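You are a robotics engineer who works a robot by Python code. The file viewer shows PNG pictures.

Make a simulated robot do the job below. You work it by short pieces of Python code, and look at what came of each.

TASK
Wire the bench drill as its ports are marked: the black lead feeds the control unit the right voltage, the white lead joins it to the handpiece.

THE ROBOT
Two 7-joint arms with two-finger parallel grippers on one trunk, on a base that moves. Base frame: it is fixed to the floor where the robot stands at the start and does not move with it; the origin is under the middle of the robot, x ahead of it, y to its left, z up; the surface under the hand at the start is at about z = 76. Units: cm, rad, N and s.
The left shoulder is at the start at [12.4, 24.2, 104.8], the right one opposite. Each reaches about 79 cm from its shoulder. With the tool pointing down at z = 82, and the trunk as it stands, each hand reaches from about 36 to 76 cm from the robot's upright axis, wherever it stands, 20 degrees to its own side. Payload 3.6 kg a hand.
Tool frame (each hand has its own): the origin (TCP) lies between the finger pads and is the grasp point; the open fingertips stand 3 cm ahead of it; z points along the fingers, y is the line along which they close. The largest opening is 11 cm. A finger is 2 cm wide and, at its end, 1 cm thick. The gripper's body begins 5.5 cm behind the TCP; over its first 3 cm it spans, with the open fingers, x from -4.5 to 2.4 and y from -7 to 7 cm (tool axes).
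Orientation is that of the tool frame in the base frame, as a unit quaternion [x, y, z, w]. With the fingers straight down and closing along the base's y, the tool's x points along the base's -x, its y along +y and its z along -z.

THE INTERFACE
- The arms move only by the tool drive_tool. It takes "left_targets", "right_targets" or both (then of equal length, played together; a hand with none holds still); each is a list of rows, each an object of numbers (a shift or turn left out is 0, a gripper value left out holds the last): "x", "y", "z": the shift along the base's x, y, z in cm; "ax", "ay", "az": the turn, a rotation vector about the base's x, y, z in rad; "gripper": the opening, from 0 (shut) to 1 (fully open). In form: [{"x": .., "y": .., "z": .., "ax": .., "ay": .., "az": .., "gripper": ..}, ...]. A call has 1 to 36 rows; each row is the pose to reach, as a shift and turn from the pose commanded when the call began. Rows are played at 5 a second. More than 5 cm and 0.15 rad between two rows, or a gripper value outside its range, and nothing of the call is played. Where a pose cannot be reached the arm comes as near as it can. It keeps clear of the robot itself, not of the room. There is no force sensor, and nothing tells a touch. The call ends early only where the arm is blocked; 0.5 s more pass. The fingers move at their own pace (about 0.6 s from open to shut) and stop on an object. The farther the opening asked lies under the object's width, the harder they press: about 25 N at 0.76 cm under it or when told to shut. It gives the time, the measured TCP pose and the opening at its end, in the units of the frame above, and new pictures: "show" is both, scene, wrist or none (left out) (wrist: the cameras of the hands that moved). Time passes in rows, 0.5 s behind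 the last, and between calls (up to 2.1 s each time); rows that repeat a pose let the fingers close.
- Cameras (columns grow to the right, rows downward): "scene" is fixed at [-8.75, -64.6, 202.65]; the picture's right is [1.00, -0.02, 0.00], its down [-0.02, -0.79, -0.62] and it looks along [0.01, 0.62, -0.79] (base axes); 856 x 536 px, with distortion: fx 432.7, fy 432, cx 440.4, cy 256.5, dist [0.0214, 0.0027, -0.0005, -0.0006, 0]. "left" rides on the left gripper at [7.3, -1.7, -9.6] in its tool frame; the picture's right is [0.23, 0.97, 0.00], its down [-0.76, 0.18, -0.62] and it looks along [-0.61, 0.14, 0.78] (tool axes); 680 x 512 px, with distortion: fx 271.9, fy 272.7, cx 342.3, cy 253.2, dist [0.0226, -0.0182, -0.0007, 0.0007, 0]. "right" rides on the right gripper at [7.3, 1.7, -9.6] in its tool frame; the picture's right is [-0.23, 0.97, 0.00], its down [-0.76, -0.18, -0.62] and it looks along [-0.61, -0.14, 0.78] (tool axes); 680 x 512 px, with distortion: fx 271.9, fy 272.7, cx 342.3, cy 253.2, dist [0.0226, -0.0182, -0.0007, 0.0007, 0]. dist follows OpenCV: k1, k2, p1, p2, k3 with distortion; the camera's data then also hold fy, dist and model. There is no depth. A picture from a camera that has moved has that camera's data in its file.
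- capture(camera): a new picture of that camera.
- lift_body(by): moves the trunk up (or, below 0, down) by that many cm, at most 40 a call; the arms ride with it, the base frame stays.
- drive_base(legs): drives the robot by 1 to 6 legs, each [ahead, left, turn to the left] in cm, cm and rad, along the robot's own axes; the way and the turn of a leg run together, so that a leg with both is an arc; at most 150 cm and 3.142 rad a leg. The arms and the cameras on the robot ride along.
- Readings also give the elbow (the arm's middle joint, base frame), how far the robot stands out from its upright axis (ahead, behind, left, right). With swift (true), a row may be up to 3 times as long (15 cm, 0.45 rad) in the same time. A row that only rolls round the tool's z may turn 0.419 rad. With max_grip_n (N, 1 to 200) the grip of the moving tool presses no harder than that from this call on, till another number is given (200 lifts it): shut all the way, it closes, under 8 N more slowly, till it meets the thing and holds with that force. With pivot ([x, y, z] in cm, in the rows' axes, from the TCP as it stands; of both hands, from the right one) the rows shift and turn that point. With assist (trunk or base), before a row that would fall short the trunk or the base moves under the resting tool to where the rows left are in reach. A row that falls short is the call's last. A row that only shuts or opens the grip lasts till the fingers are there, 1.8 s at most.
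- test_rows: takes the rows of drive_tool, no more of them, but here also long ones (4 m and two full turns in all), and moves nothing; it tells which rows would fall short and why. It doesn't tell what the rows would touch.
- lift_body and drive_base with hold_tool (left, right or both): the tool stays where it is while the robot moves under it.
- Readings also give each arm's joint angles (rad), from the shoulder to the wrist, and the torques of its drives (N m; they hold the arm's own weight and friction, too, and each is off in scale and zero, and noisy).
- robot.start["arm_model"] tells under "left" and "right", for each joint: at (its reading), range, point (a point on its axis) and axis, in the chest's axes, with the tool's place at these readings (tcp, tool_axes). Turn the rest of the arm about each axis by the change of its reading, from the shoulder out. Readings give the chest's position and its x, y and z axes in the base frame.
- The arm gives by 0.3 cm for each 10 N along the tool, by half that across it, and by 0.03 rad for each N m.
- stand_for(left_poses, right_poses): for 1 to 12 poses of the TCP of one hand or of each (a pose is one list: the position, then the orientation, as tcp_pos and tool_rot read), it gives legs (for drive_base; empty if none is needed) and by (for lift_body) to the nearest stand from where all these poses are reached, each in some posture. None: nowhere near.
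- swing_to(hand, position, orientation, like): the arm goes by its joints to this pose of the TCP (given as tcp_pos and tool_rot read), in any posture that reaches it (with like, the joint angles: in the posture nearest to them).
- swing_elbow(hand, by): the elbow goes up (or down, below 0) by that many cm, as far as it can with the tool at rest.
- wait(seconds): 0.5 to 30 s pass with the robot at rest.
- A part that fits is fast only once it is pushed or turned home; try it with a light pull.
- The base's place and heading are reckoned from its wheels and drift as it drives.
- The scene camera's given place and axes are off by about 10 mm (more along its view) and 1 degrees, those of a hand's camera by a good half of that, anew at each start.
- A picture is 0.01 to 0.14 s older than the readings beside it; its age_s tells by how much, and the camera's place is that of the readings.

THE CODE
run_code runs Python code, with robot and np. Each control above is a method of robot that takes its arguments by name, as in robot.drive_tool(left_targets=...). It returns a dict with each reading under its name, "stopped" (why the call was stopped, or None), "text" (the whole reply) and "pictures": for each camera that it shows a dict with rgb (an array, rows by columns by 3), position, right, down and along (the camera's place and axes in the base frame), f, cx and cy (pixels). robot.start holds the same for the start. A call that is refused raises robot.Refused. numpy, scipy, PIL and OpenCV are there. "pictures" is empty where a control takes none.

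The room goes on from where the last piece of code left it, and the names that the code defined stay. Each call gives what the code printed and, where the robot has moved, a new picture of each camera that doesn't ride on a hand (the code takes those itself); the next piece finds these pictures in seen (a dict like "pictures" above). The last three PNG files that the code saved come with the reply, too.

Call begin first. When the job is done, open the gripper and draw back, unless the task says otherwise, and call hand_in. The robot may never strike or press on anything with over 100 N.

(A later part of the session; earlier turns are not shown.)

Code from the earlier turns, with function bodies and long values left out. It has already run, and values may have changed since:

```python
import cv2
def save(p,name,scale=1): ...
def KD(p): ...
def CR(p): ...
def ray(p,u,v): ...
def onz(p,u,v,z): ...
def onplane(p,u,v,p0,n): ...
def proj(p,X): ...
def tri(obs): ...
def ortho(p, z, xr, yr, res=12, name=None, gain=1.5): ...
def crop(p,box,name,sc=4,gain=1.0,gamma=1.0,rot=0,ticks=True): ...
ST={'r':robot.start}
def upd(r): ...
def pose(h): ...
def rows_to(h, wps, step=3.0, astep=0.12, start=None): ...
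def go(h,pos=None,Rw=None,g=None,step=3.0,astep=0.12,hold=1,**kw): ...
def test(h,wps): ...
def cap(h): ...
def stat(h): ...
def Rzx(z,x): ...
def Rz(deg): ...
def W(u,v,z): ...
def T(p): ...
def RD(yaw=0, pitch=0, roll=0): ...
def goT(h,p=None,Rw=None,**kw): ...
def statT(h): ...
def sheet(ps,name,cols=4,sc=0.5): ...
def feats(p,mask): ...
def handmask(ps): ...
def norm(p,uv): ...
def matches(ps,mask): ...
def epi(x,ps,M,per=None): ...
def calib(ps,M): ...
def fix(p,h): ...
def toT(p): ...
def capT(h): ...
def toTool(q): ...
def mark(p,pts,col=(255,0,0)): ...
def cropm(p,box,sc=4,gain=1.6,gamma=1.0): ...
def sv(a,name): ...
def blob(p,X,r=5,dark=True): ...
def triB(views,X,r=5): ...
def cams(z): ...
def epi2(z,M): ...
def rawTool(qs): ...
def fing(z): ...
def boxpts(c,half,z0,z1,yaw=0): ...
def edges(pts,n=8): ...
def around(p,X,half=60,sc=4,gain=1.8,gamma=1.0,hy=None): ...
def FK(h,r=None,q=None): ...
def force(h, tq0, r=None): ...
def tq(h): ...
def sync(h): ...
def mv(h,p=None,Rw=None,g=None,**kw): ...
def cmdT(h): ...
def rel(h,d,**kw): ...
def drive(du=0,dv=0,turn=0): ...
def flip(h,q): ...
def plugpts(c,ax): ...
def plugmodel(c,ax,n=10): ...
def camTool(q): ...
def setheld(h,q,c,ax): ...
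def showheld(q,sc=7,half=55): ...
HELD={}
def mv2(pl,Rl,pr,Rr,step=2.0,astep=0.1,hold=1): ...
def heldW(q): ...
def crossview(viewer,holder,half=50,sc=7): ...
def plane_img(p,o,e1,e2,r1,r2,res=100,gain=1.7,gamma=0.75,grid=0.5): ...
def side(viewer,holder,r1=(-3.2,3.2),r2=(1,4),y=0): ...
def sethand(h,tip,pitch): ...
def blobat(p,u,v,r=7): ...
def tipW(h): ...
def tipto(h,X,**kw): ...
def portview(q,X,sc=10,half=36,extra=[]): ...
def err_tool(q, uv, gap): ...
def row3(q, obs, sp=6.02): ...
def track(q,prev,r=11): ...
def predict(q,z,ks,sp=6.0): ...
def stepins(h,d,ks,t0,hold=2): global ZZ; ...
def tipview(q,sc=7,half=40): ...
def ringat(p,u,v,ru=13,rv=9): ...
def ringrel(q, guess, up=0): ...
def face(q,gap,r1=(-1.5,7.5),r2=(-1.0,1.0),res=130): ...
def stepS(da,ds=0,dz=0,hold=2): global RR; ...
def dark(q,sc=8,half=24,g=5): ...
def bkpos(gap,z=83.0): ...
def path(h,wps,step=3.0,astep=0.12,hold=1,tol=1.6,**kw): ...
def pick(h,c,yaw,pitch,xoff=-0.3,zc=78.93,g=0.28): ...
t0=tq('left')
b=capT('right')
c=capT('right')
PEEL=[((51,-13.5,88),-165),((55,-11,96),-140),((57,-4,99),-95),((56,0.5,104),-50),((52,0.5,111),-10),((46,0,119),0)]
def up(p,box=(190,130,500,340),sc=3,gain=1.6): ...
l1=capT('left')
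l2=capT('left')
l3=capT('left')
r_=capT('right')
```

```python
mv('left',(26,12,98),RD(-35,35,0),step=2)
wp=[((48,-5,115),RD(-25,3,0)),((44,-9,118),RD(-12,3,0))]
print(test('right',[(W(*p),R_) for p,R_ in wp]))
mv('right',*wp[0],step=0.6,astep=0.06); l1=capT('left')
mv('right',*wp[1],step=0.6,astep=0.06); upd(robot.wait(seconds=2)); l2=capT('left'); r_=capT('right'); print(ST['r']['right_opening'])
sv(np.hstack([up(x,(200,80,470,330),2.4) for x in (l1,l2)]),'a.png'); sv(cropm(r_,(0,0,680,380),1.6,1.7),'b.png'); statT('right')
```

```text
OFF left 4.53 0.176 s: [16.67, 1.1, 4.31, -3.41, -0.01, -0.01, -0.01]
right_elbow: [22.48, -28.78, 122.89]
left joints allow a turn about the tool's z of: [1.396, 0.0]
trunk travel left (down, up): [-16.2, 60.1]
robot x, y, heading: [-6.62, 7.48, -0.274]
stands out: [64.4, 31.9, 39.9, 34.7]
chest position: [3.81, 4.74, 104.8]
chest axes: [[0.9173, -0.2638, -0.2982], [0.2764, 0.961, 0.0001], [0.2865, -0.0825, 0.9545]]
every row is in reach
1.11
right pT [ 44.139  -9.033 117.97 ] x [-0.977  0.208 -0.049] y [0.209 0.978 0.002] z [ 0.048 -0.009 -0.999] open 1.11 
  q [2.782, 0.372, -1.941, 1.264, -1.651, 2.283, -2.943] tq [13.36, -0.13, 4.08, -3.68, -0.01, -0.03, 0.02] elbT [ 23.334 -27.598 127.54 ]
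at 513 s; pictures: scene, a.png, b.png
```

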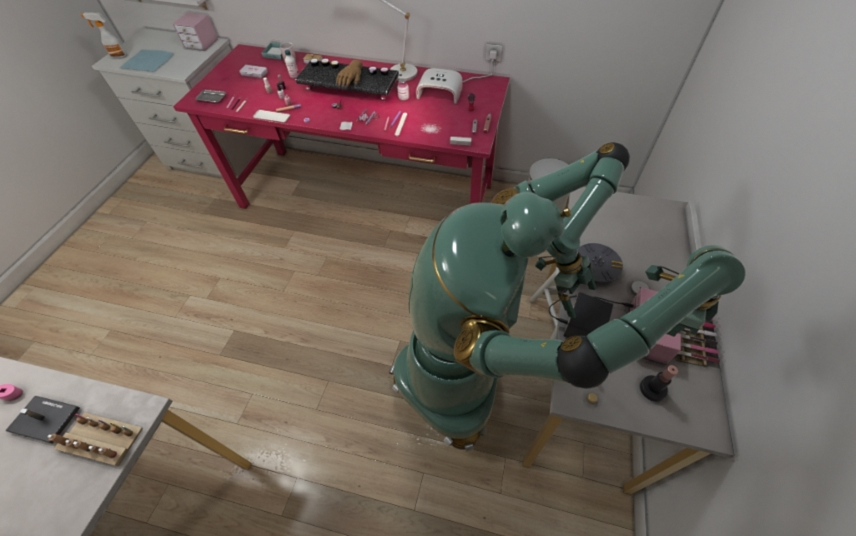

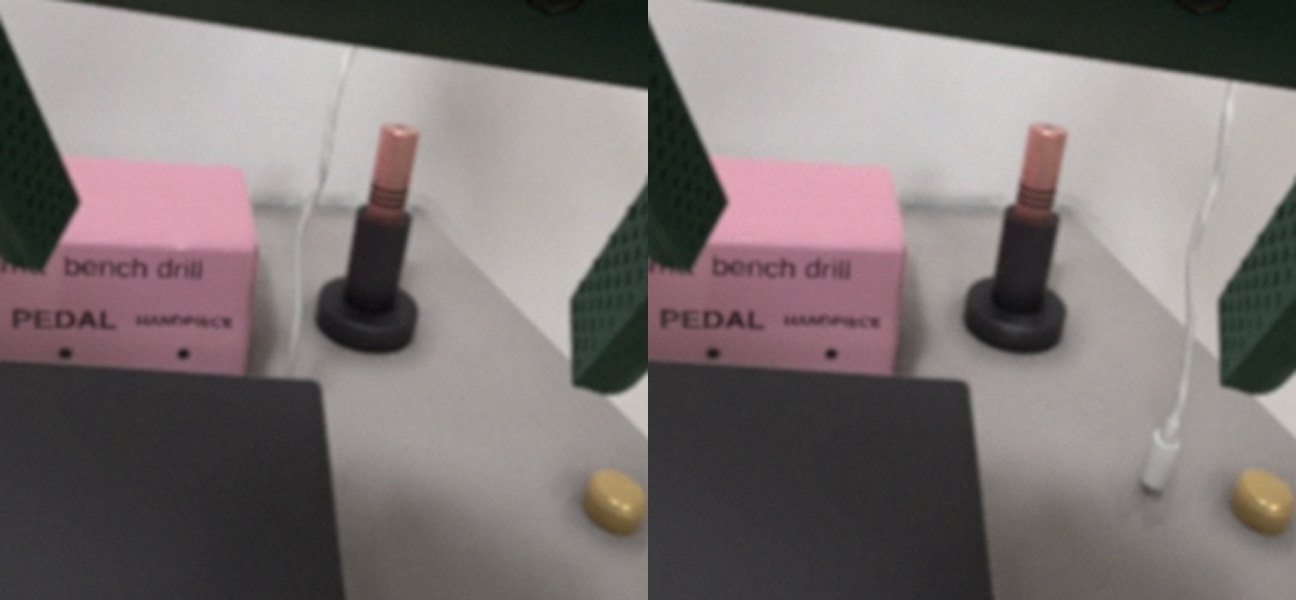

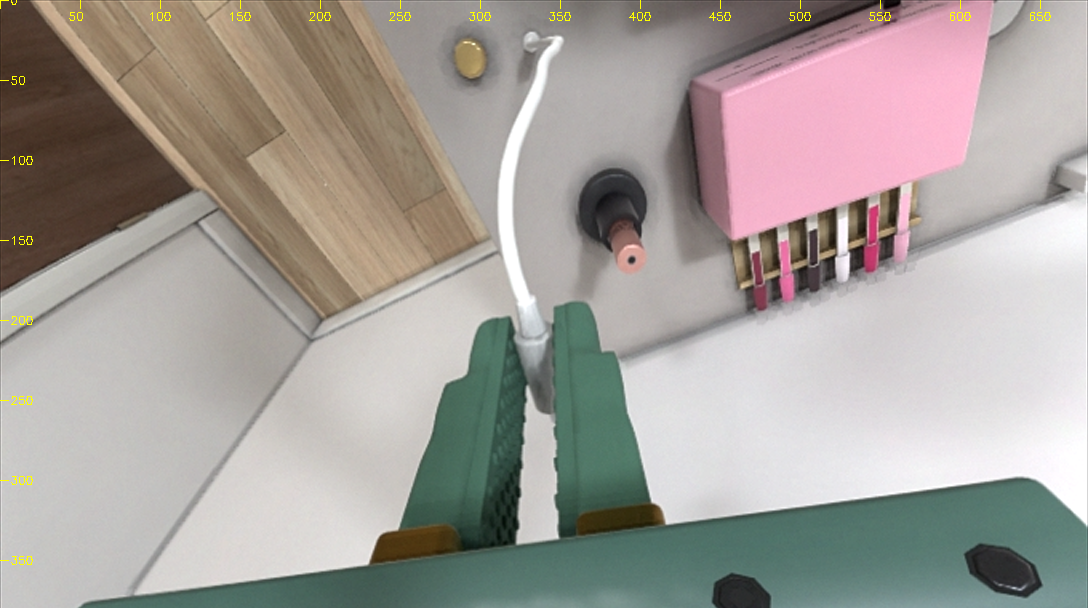

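```python
wp=[((52,-15.5,118),RD(-32,3,0)),((52,-15.5,116),RD(-32,3,0)),((48,-12.5,112),RD(-30,3,0)),((46,-9,104),RD(-22,3,0)),((45,-5,96),RD(-8,3,0)),((44,0,89),RD(10,3,0))]
txt=test('right',[(W(*p),R_) for p,R_ in wp]); print(txt)
mv('right',*wp[0],step=0.4,astep=0.04); upd(robot.wait(seconds=4)); l1=capT('left'); r1=capT('right')
mv('right',*wp[1],step=0.3); mv('right',*wp[2],step=0.4); l2=capT('left'); r2=capT('right')
sv(np.hstack([up(x,(150,80,420,330),2.4) for x in (l1,l2)]),'a.png'); sv(np.vstack([cropm(x,(100,0,600,250),2,1.7) for x in (r1,r2)]),'b.png')
```

```text
right hand would fall short: row 2 (row 2: joint 7 at its end (1 is at the shoulder); short by 0.7 cm and 0.017 rad; another posture of the arm reaches the last pose; with assist the robot looks for a place from which the rows are in reach)
OFF right 0.96 0.033 (row 24: joint 7 at its end (1 is at the shoulder); short by 0.3 cm and 0.017 rad)
right joints allow a turn about the tool's z of: [6.109, 0.0]
trunk travel left (down, up): [-16.2, 60.1]
robot x, y, heading: [-6.62, 7.48, -0.274]
stands out: [64.3, 31.9, 39.9, 38.1]
chest position: [3.82, 4.76, 104.84]
chest axes: [[0.9174, -0.2638, -0.2979], [0.2763, 0.9611, -0.0001], [0.2863, -0.0822, 0.9546]]
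at 529 s; pictures: scene, a.png, b.png
```

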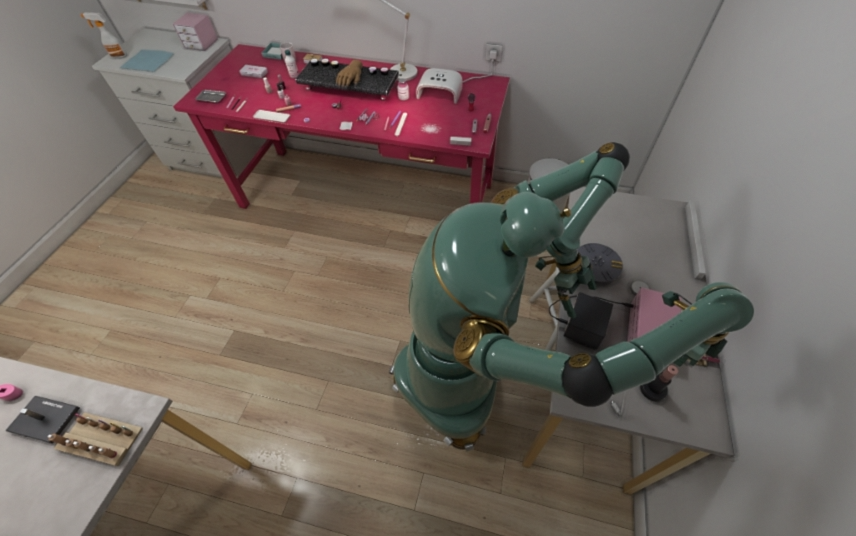

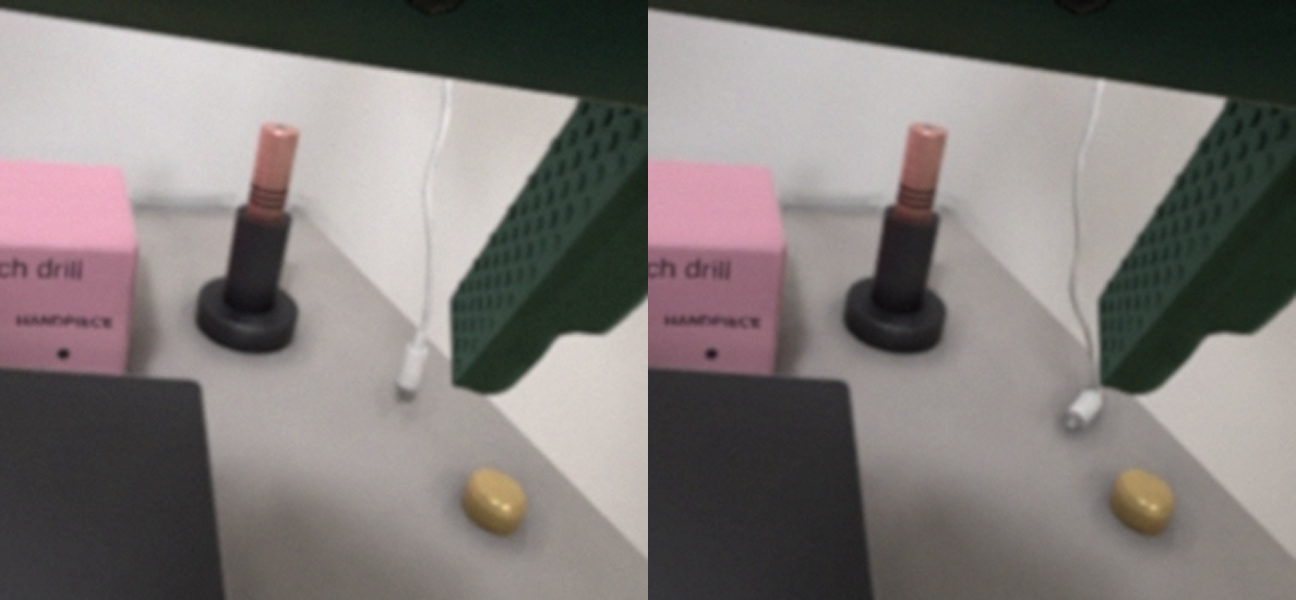

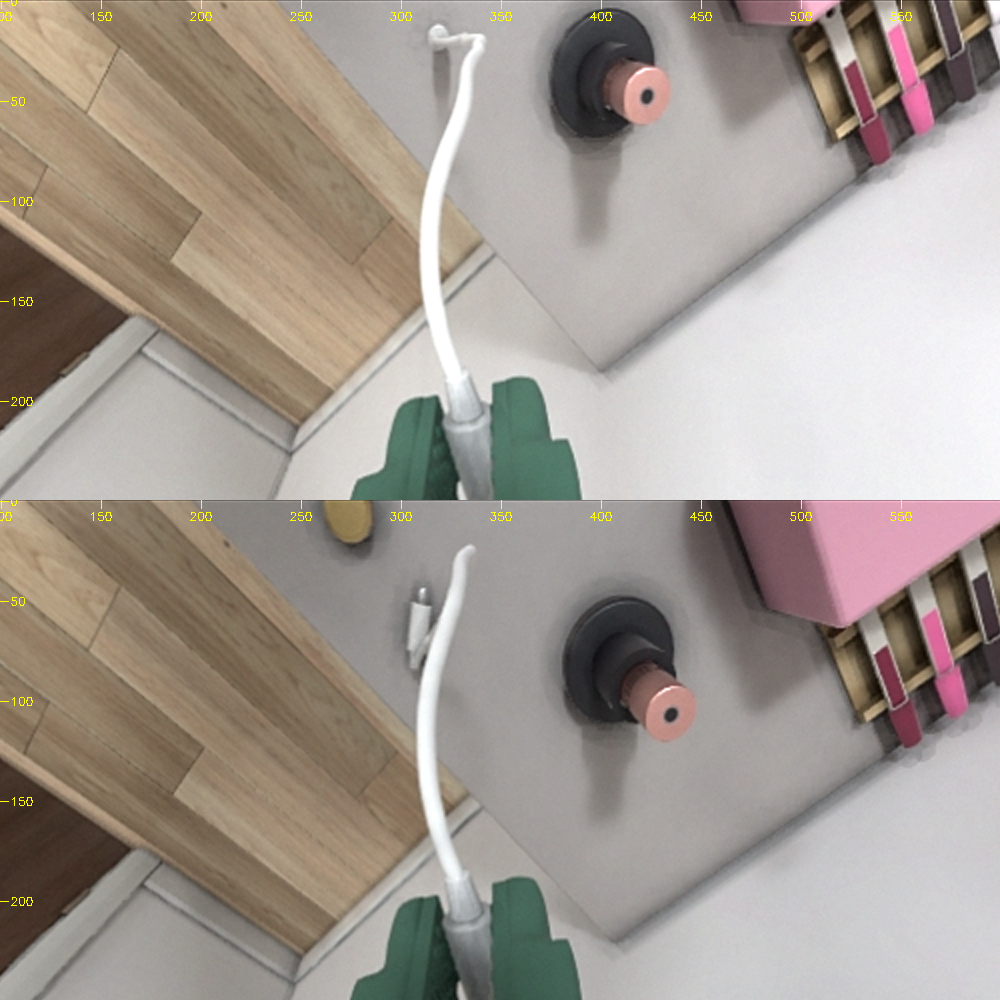

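```python
mv('right',(46,-10,113.5),RD(-30,3,0),step=0.4); mv('right',(42,-7.5,113.5),RD(-25,3,0),step=0.4); l1=capT('left'); r1=capT('right')
mv('right',(39,-5,111),RD(-20,3,0),step=0.4); l2=capT('left'); r2=capT('right')
sv(np.hstack([up(x,(150,60,420,310),2.4) for x in (l1,l2)]),'a.png'); sv(np.vstack([cropm(x,(100,0,600,250),2,1.7) for x in (r1,r2)]),'b.png')
```

```text
at 538 s; pictures: scene, a.png, b.png
```

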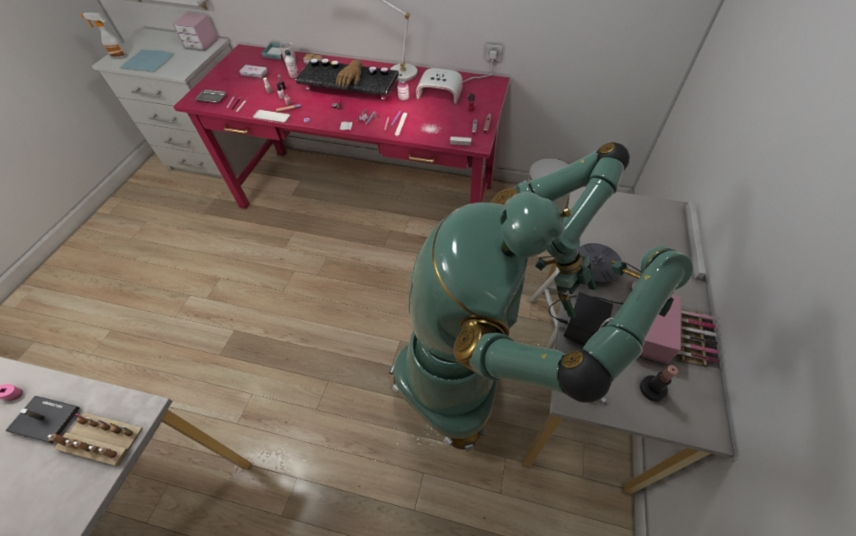

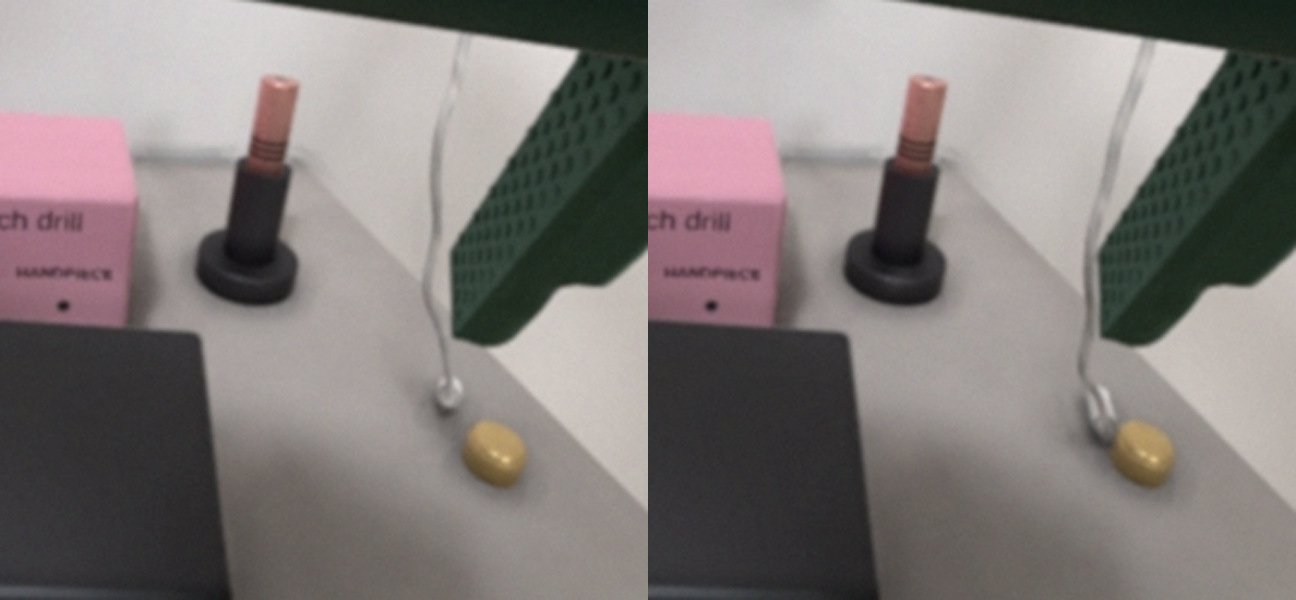

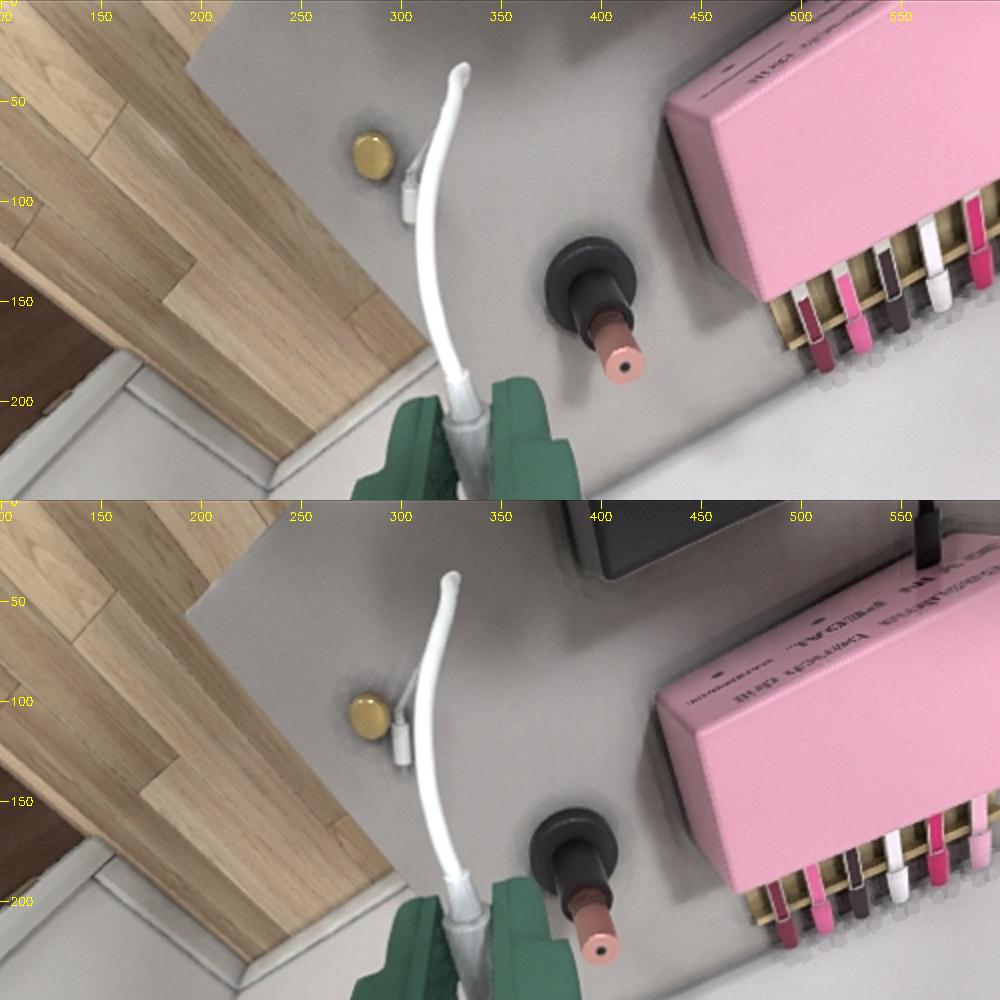

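```python
mv('right',(42,-4,104),RD(-18,3,0),step=0.5); l1=capT('left'); r1=capT('right')
mv('right',(44,-2.5,96),RD(-8,3,0),step=0.5); l2=capT('left'); r2=capT('right')
sv(np.hstack([up(x,(150,60,420,310),2.4) for x in (l1,l2)]),'a.png'); sv(np.vstack([cropm(x,(100,0,600,250),2,1.7) for x in (r1,r2)]),'b.png')
```

```text
at 546 s; pictures: scene, a.png, b.png
```

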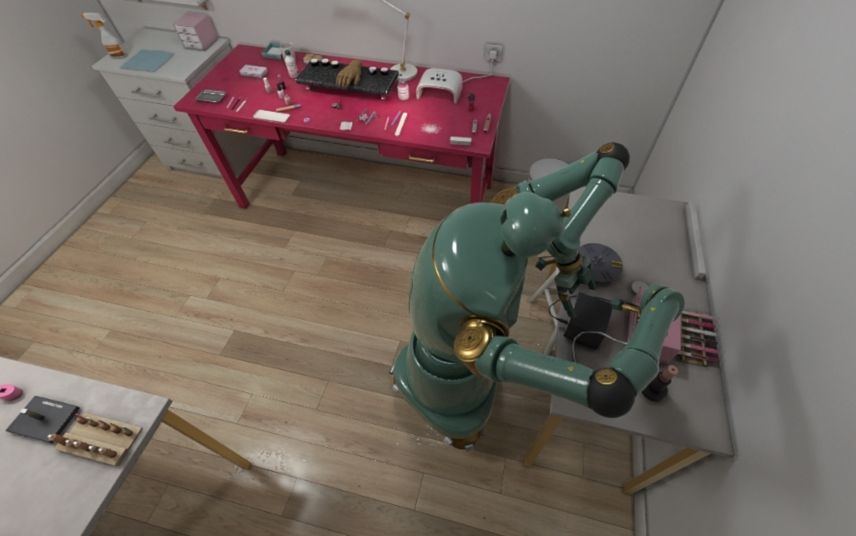

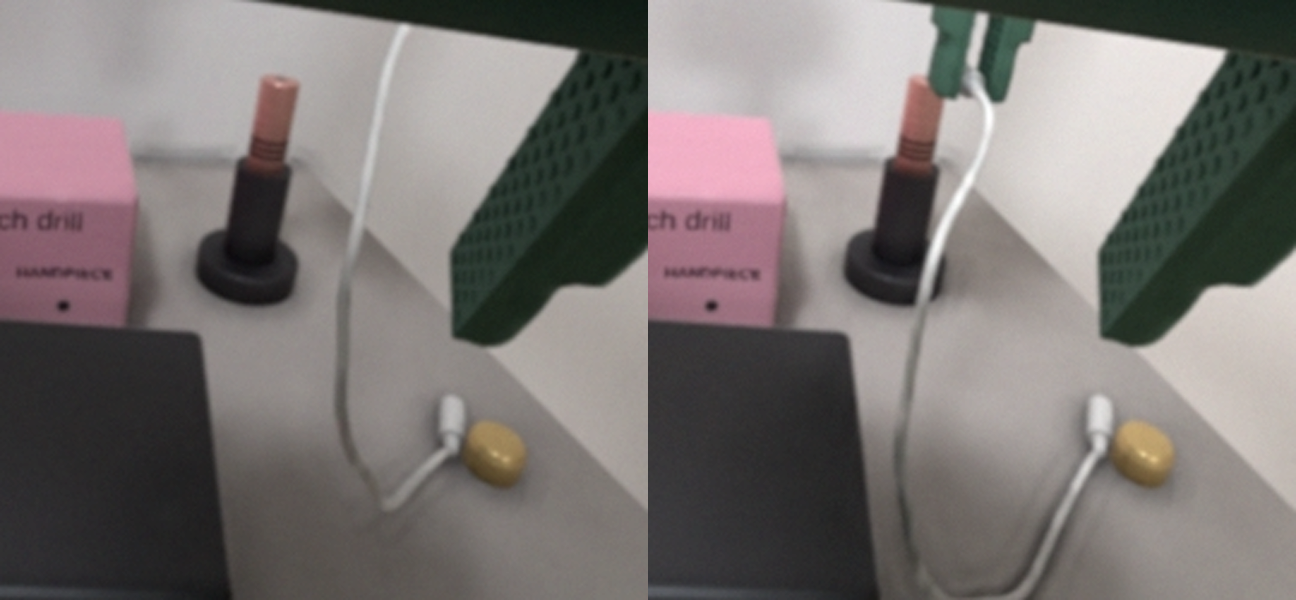

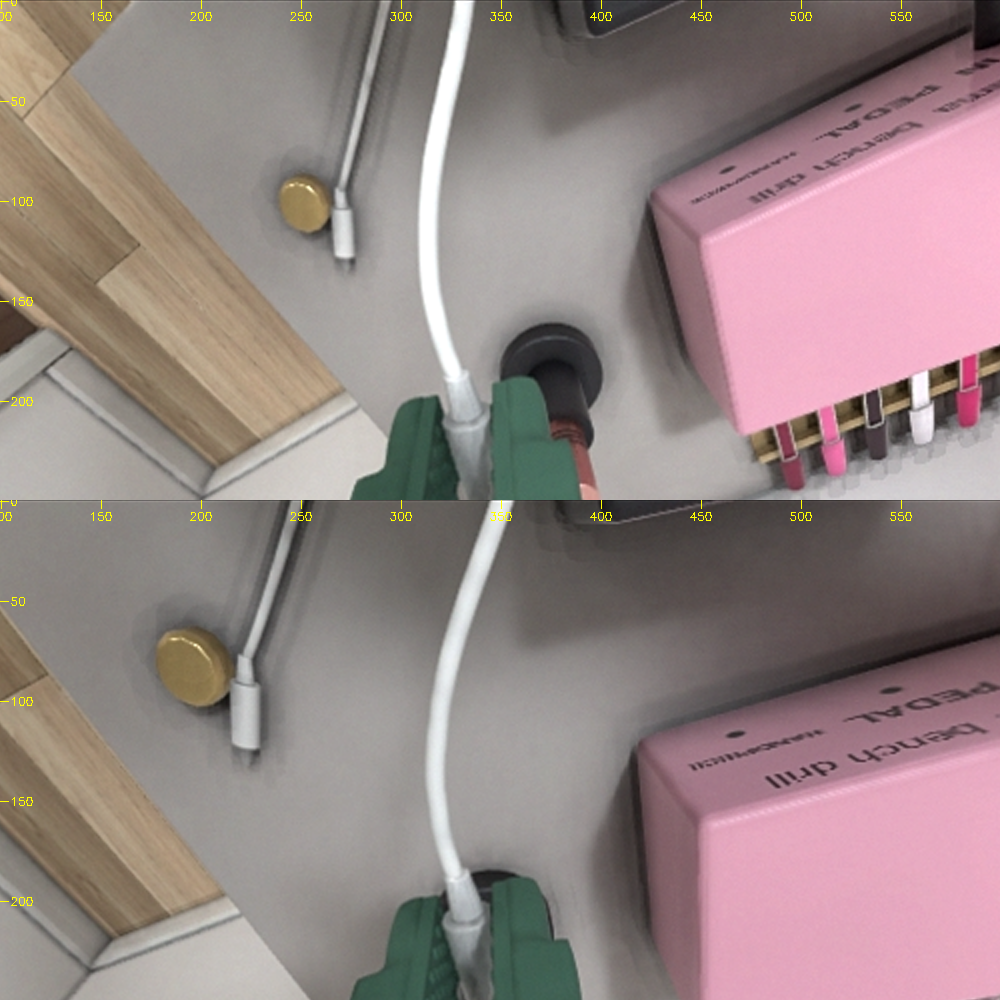

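```python
mv('left',(36,20,100),RD(0,5,-10),g=0,step=2)
mv('right',(44,-2,94),RD(0,3,20),step=0.6,astep=0.05)
mv('left',(45.5,14,96),RD(0,0,-38),step=2,hold=3); P1=(capT('right'),capT('left'))
mv('left',(43.5,14,96),step=1,hold=3); P2=(capT('right'),capT('left'))
sv(np.vstack([side(b,a,(-3.5,3)) for a,b in (P1,P2)]),'a.png'); sv(showheld(P2[0]),'b.png')
```

```text
at 553 s; pictures: scene, a.png, b.png
```

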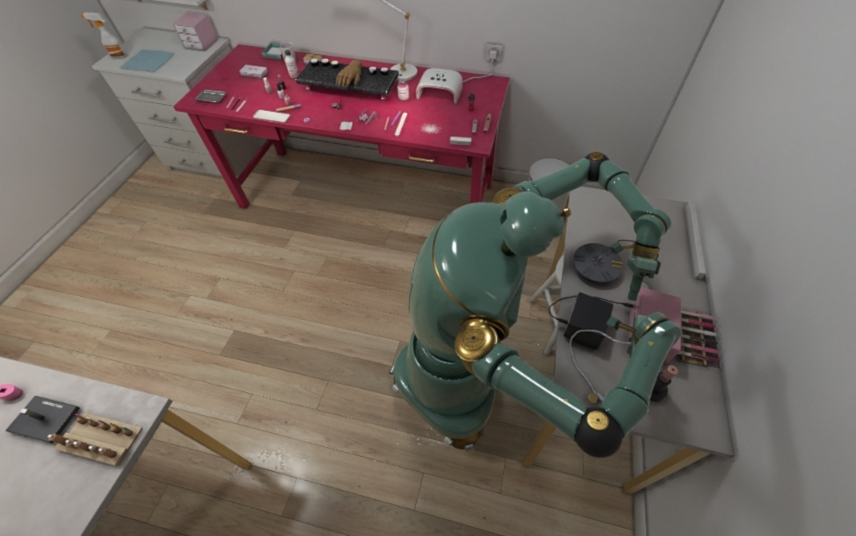

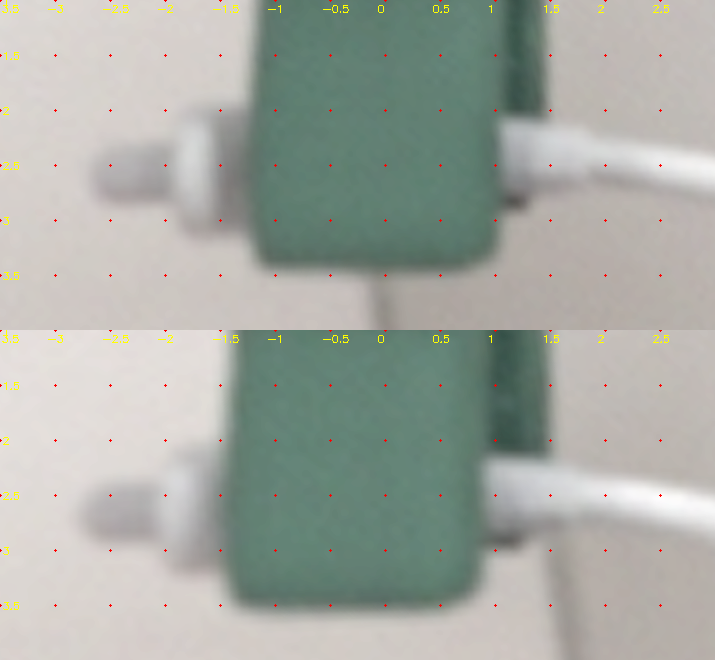

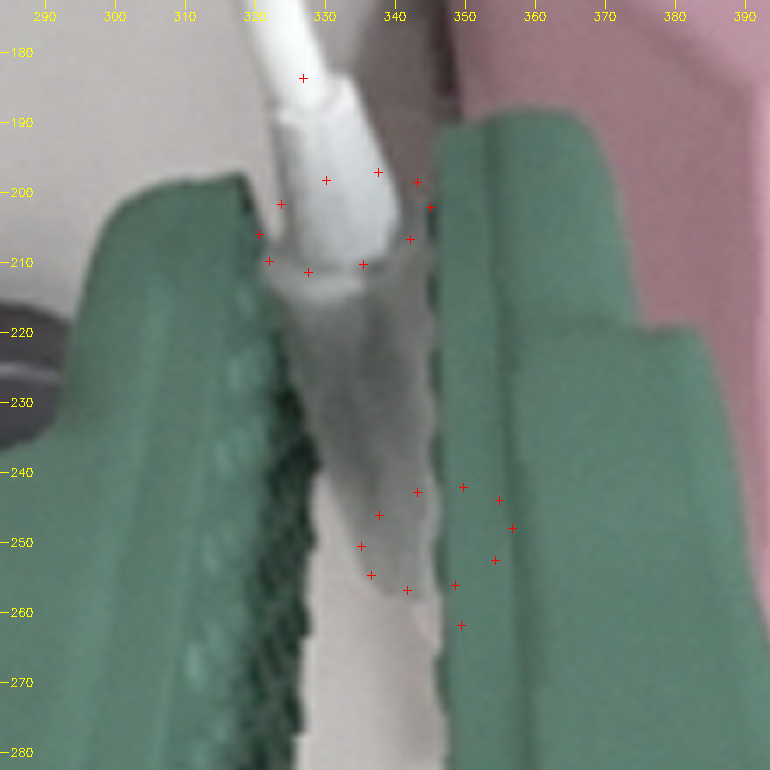

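```python
sethand('right',(-2.78,2.44),2.3)
mv('left',(44,26,98),RD(0,0,-20),step=2)
wp=[((44,-1.5,88),RD(8,2.3,0)),((43.5,0,82.2),RD(15,2.3,0)),((43.3,4.5,82.1),RD(12,2.3,0)),((43.2,8.2,82.0),RD(0,2.3,0))]
print(test('right',[(W(*p),R_) for p,R_ in wp]))
mv('right',*wp[0],step=0.6,astep=0.05); mv('right',*wp[1],step=0.5); r1=capT('right'); mv('right',*wp[2],step=0.4); r2=capT('right')
sv(np.vstack([cropm(x,(0,0,680,380),1.6,1.7) for x in (r1,r2)]),'b.png')
```

```text
every row is in reach
at 564 s; pictures: scene, b.png
```

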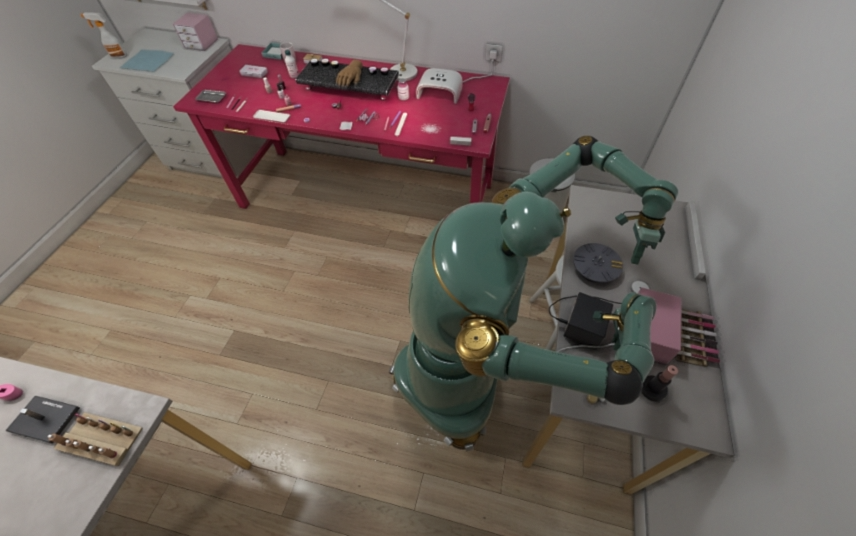

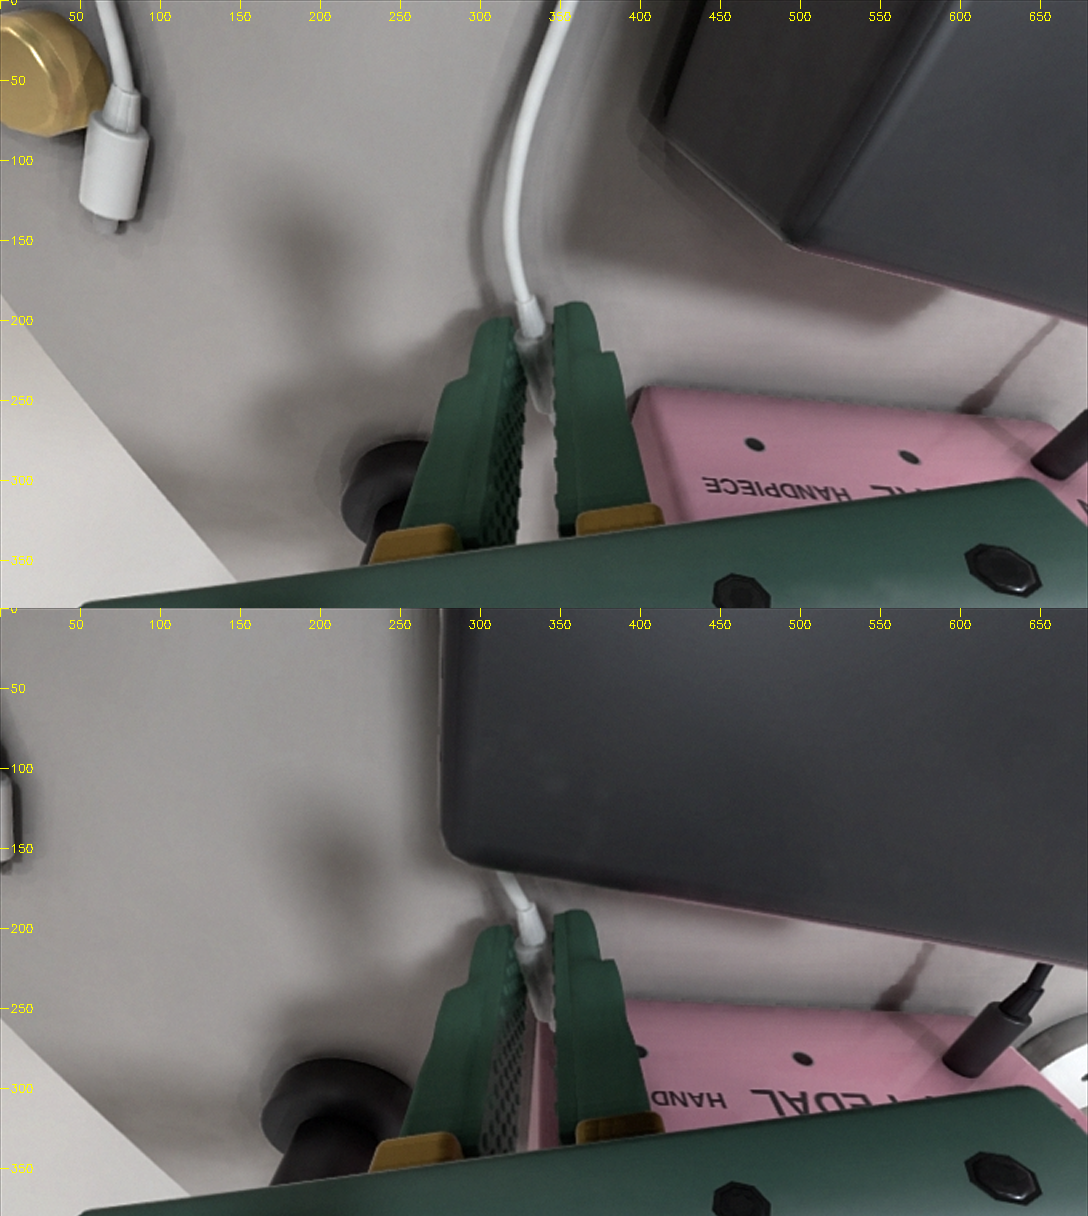

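```python
mv('right',(43.6,3.3,81.8),RD(0,2.3,0),step=0.4,astep=0.04,hold=2); q=capT('right')
c_,ax_=heldW(q); HPo=np.array([47.5,7.0,79.4]); d=HPo-(c_+2.25*ax_); print(q['tcp'],d)
o=track(q,predict(q,[d[0],d[1],d[2],0],(0,1)),12); ZZ,res=row3(q,o,6.0); print(o,ZZ,res)
print(tri([(r1,*blobat(r1,472,277,9)),(q,*o[0])]),tri([(r1,*blobat(r1,568,286,9)),(r2,*blobat(r2,501,281,9)),(q,*o[1])]))
sv(cropm(q,(200,120,680,340),2.6,1.7),'b.png')
```

```text
[43.586  3.329 81.8  ] [ 1.045  3.66  -0.066]
{0: (np.float64(432.5776635423995), np.float64(261.0591558481806)), 1: (np.float64(554.1996312730855), np.float64(247.74750505064165))} [ 1.151  4.298 -0.159  0.064  0.006] [ 0.285  2.362 -0.275 -2.252  6.395  1.892]
(array([46.967,  7.543, 79.738]), [0.07, 0.07]) (array([47.939, 13.783, 79.418]), [0.01, 0.18, 0.18])
at 565 s; pictures: scene, b.png
```

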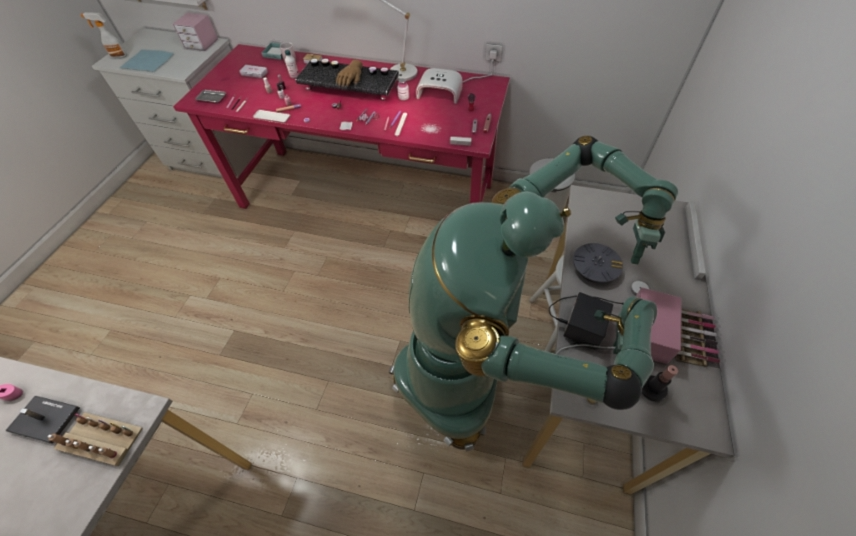

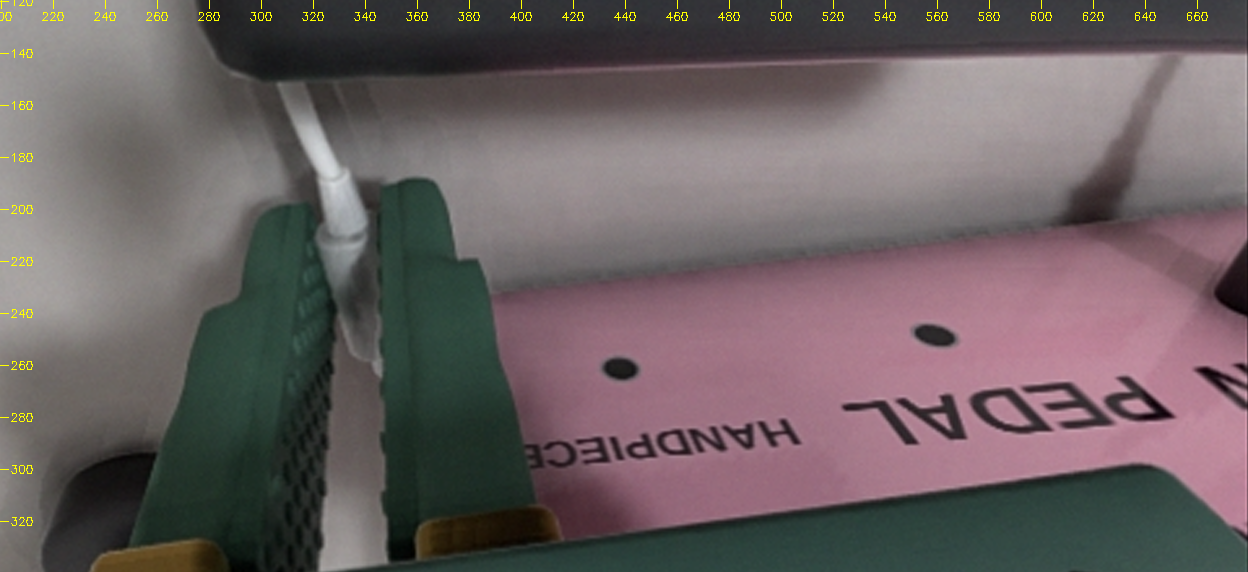

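```python
o={0:blobat(q,438,261,12),1:blobat(q,559,248,13)}; print(o); statT('right')
for x,uvs in ((q,list(o.values())),(r1,[blobat(r1,472,277,9),blobat(r1,568,286,9)])):
    P=[onz(x,*uv,79.4) for uv in uvs]; print(P,np.linalg.norm(P[1]-P[0]),np.degrees(np.arctan2(-(P[1]-P[0])[0],(P[1]-P[0])[1])))
print(onz(r2,*blobat(r2,501,281,9),79.4))
sv(np.hstack([ortho(x,79.4,(38,56),(0,24),30,gain=1.6) for x in (r1,q)]),'a.png')
l=capT('left'); sv(ortho(l,86.3,(42,66),(0,28),25,gain=1.6),'b.png')
```

```text
{0: (np.float64(438.1734963692573), np.float64(261.4459974940094)), 1: (np.float64(559.0697701737616), np.float64(248.63162993465787))}
right pT [43.586  3.329 81.8  ] x [-0.999  0.    -0.038] y [0.    1.    0.005] z [ 0.038  0.005 -0.999] open 1.11 
  q [2.091, 0.215, -1.953, 1.67, -1.831, 1.435, -2.169] tq [15.81, 0.38, 6.05, -1.0, -0.06, -0.02, 0.07] elbT [ 34.855 -22.929 110.09 ]
[array([47.303,  7.902, 79.4  ]), array([47.858, 13.864, 79.4  ])] 5.987036746221994 -5.316497972842777
[array([47.407,  7.822, 79.4  ]), array([47.967, 13.794, 79.4  ])] 5.998038847381242 -5.356739464350334
[48.178 14.006 79.4  ]
at 565 s; pictures: a.png, b.png
```

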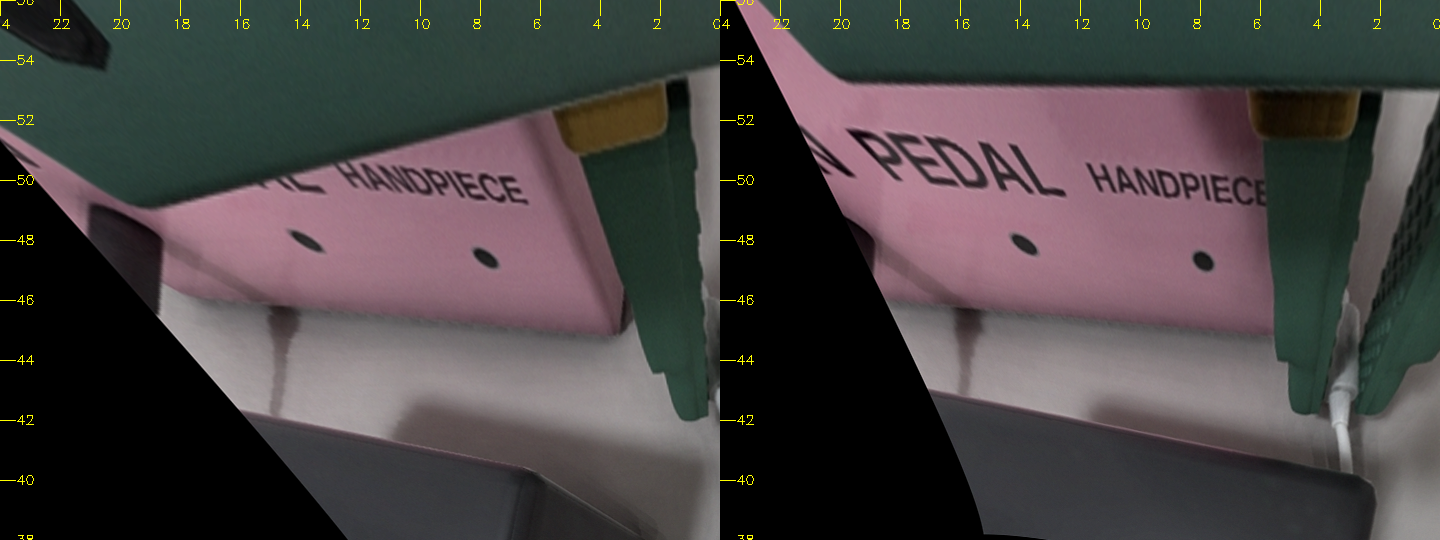

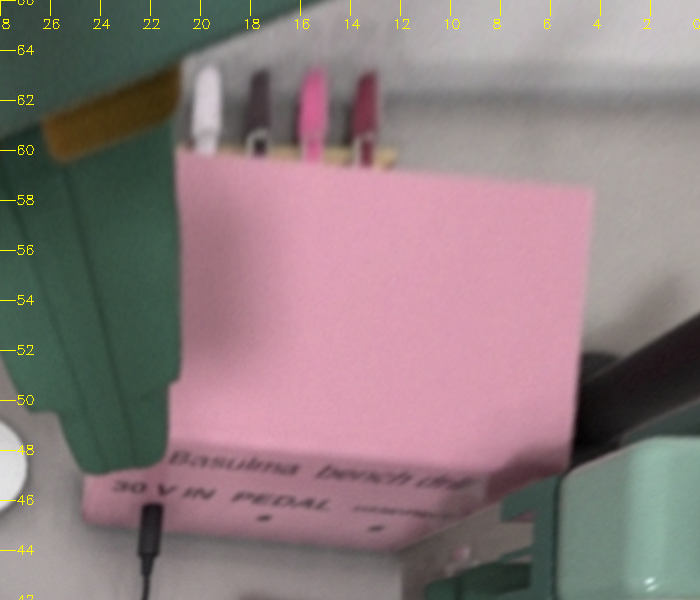

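```python
YU=-5.3; nU=Rz(YU).apply([1,0,0]); sU=Rz(YU).apply([0,1,0]); HPo=np.array([47.33,7.88,79.4])
def tipmove(h,X,Rw,**kw):
    c,ax=HELD[h]; tip=c+2.25*ax; off=T(pose(h)[0])-cmdT(h); off=np.clip(off,-.25,.25)
    r=mv(h,np.array(X)-T(Rw.apply(tip))-off*0.6,Rw,**kw); print('tip',*tipW(h),force(h,t0)); return r
t0=tq('right')
tipmove('right',HPo-0.55*nU-2.5*sU,RD(3,2.3,0),step=0.3,astep=0.03)
tipmove('right',HPo-0.5*nU-1.0*sU,RD(0,2.3,0),step=0.3,astep=0.03)
tipmove('right',HPo-0.5*nU+0.0*sU,RD(YU,2.3,0),step=0.2,astep=0.02,hold=2); q=capT('right')
sv(cropm(q,(200,120,680,340),2.6,1.7),'b.png'); sv(showheld(q),'a.png')
```

```text
tip [46.548  5.543 79.354] [0.999 0.05  0.   ] [0.686 0.723 0.037]
tip [46.671  6.898 79.398] [ 1.    -0.    -0.002] [0.146 0.234 1.566]
tip [46.854  8.106 79.348] [ 0.996 -0.091 -0.005] [ 0.365 -0.195  1.158]
at 571 s; pictures: scene, b.png, a.png
```

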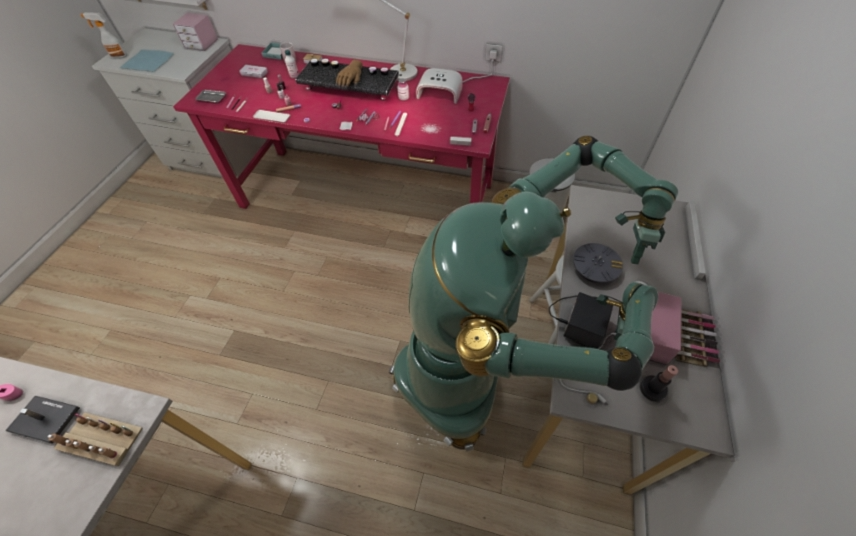

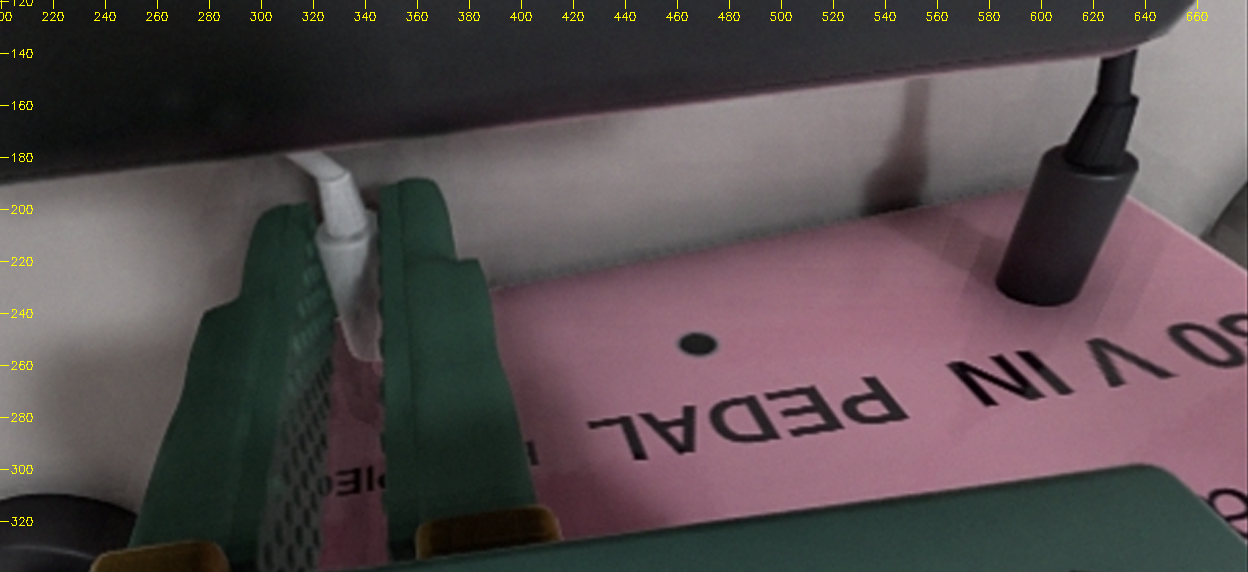

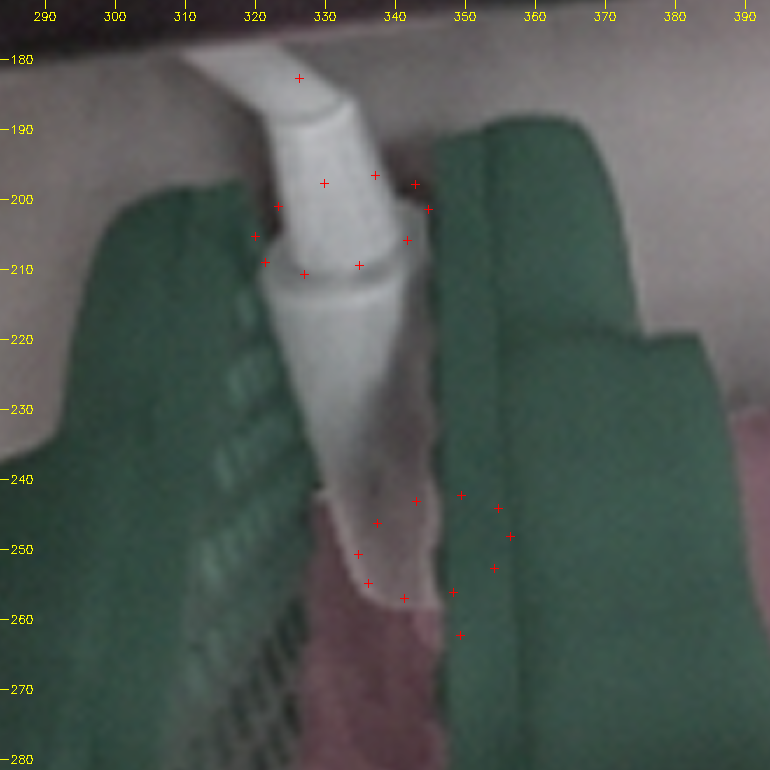

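```python
RP=RD(90,-22,0)
wp=[((48,26,100),RD(45,0,0)),((54,20,99),RD(90,-15,0)),((55,11.5,94),RP),((55,11.5,87.5),RP)]
txt=test('left',[(W(*p),R_) for p,R_ in wp]); print(txt)
if 'every' in txt:
    mv('left',*wp[0]); mv('left',*wp[1],step=2); mv('left',*wp[2],step=2); mv('left',(55,11.5,90.6),step=1); mv('left',(55,11.5,90.0),step=0.3); tL=tq('left')
    z=90.0
    for i in range(16):
        z-=0.3; r=mv('left',(55,11.5,z),step=0.3,tol=2.5); F_=force('left',tL); print(round(z,2),T(pose('left')[0]),F_)
        if F_[2]<-29 or r.get('off'): break
q=capT('right'); nT=q['R'].inv().apply(nU); upT=q['R'].inv().apply([0,0,1]); sT=q['R'].inv().apply(sU); tipT=HELD['right'][0]+2.25*HELD['right'][1]
def pedrel(q,guess,up=0):
    t=camTool(q); uv=blobat(q,*proj(t,tipT+guess[0]*nT+(guess[1]+6)*sT+up*upT)[0],13); uv=blobat(q,*uv,13); X=onplane(t,*uv,tipT+up*upT,upT)-tipT
    return np.array([X@nT,X@sT-6.0])
RR=pedrel(q,(0.4,-0.2)); print(RR,q['tcp'],tipW('right'))
sv(plane_img(camTool(q),tipT+RR[0]*nT,sT,-upT,(-1.5,13.5),(-3,1),90,1.8,0.7),'a.png')
```

```text
every row is in reach
89.7 [54.947 11.606 89.58 ] [-0.062  0.271  0.567]
89.4 [55.02  11.419 89.4  ] [ 0.068 -0.304 -0.346]
89.1 [55.065 11.442 89.19 ] [-0.31  -0.671 -3.993]
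88.8 [55.062 11.451 89.18 ] [ -0.057  -1.201 -10.133]
88.5 [55.053 11.449 89.18 ] [ -1.195  -0.558 -15.305]
88.2 [55.05  11.458 89.18 ] [ -1.288  -0.72  -21.112]
87.9 [55.038 11.465 89.18 ] [  0.212  -3.635 -28.057]
87.6 [55.038 11.465 89.18 ] [  0.217  -4.315 -33.618]
[0.819 0.027] [43.774  8.3   81.76 ] (array([46.637,  8.065, 79.43 ]), array([ 0.996, -0.089, -0.001]))
at 583 s; pictures: scene, a.png
```

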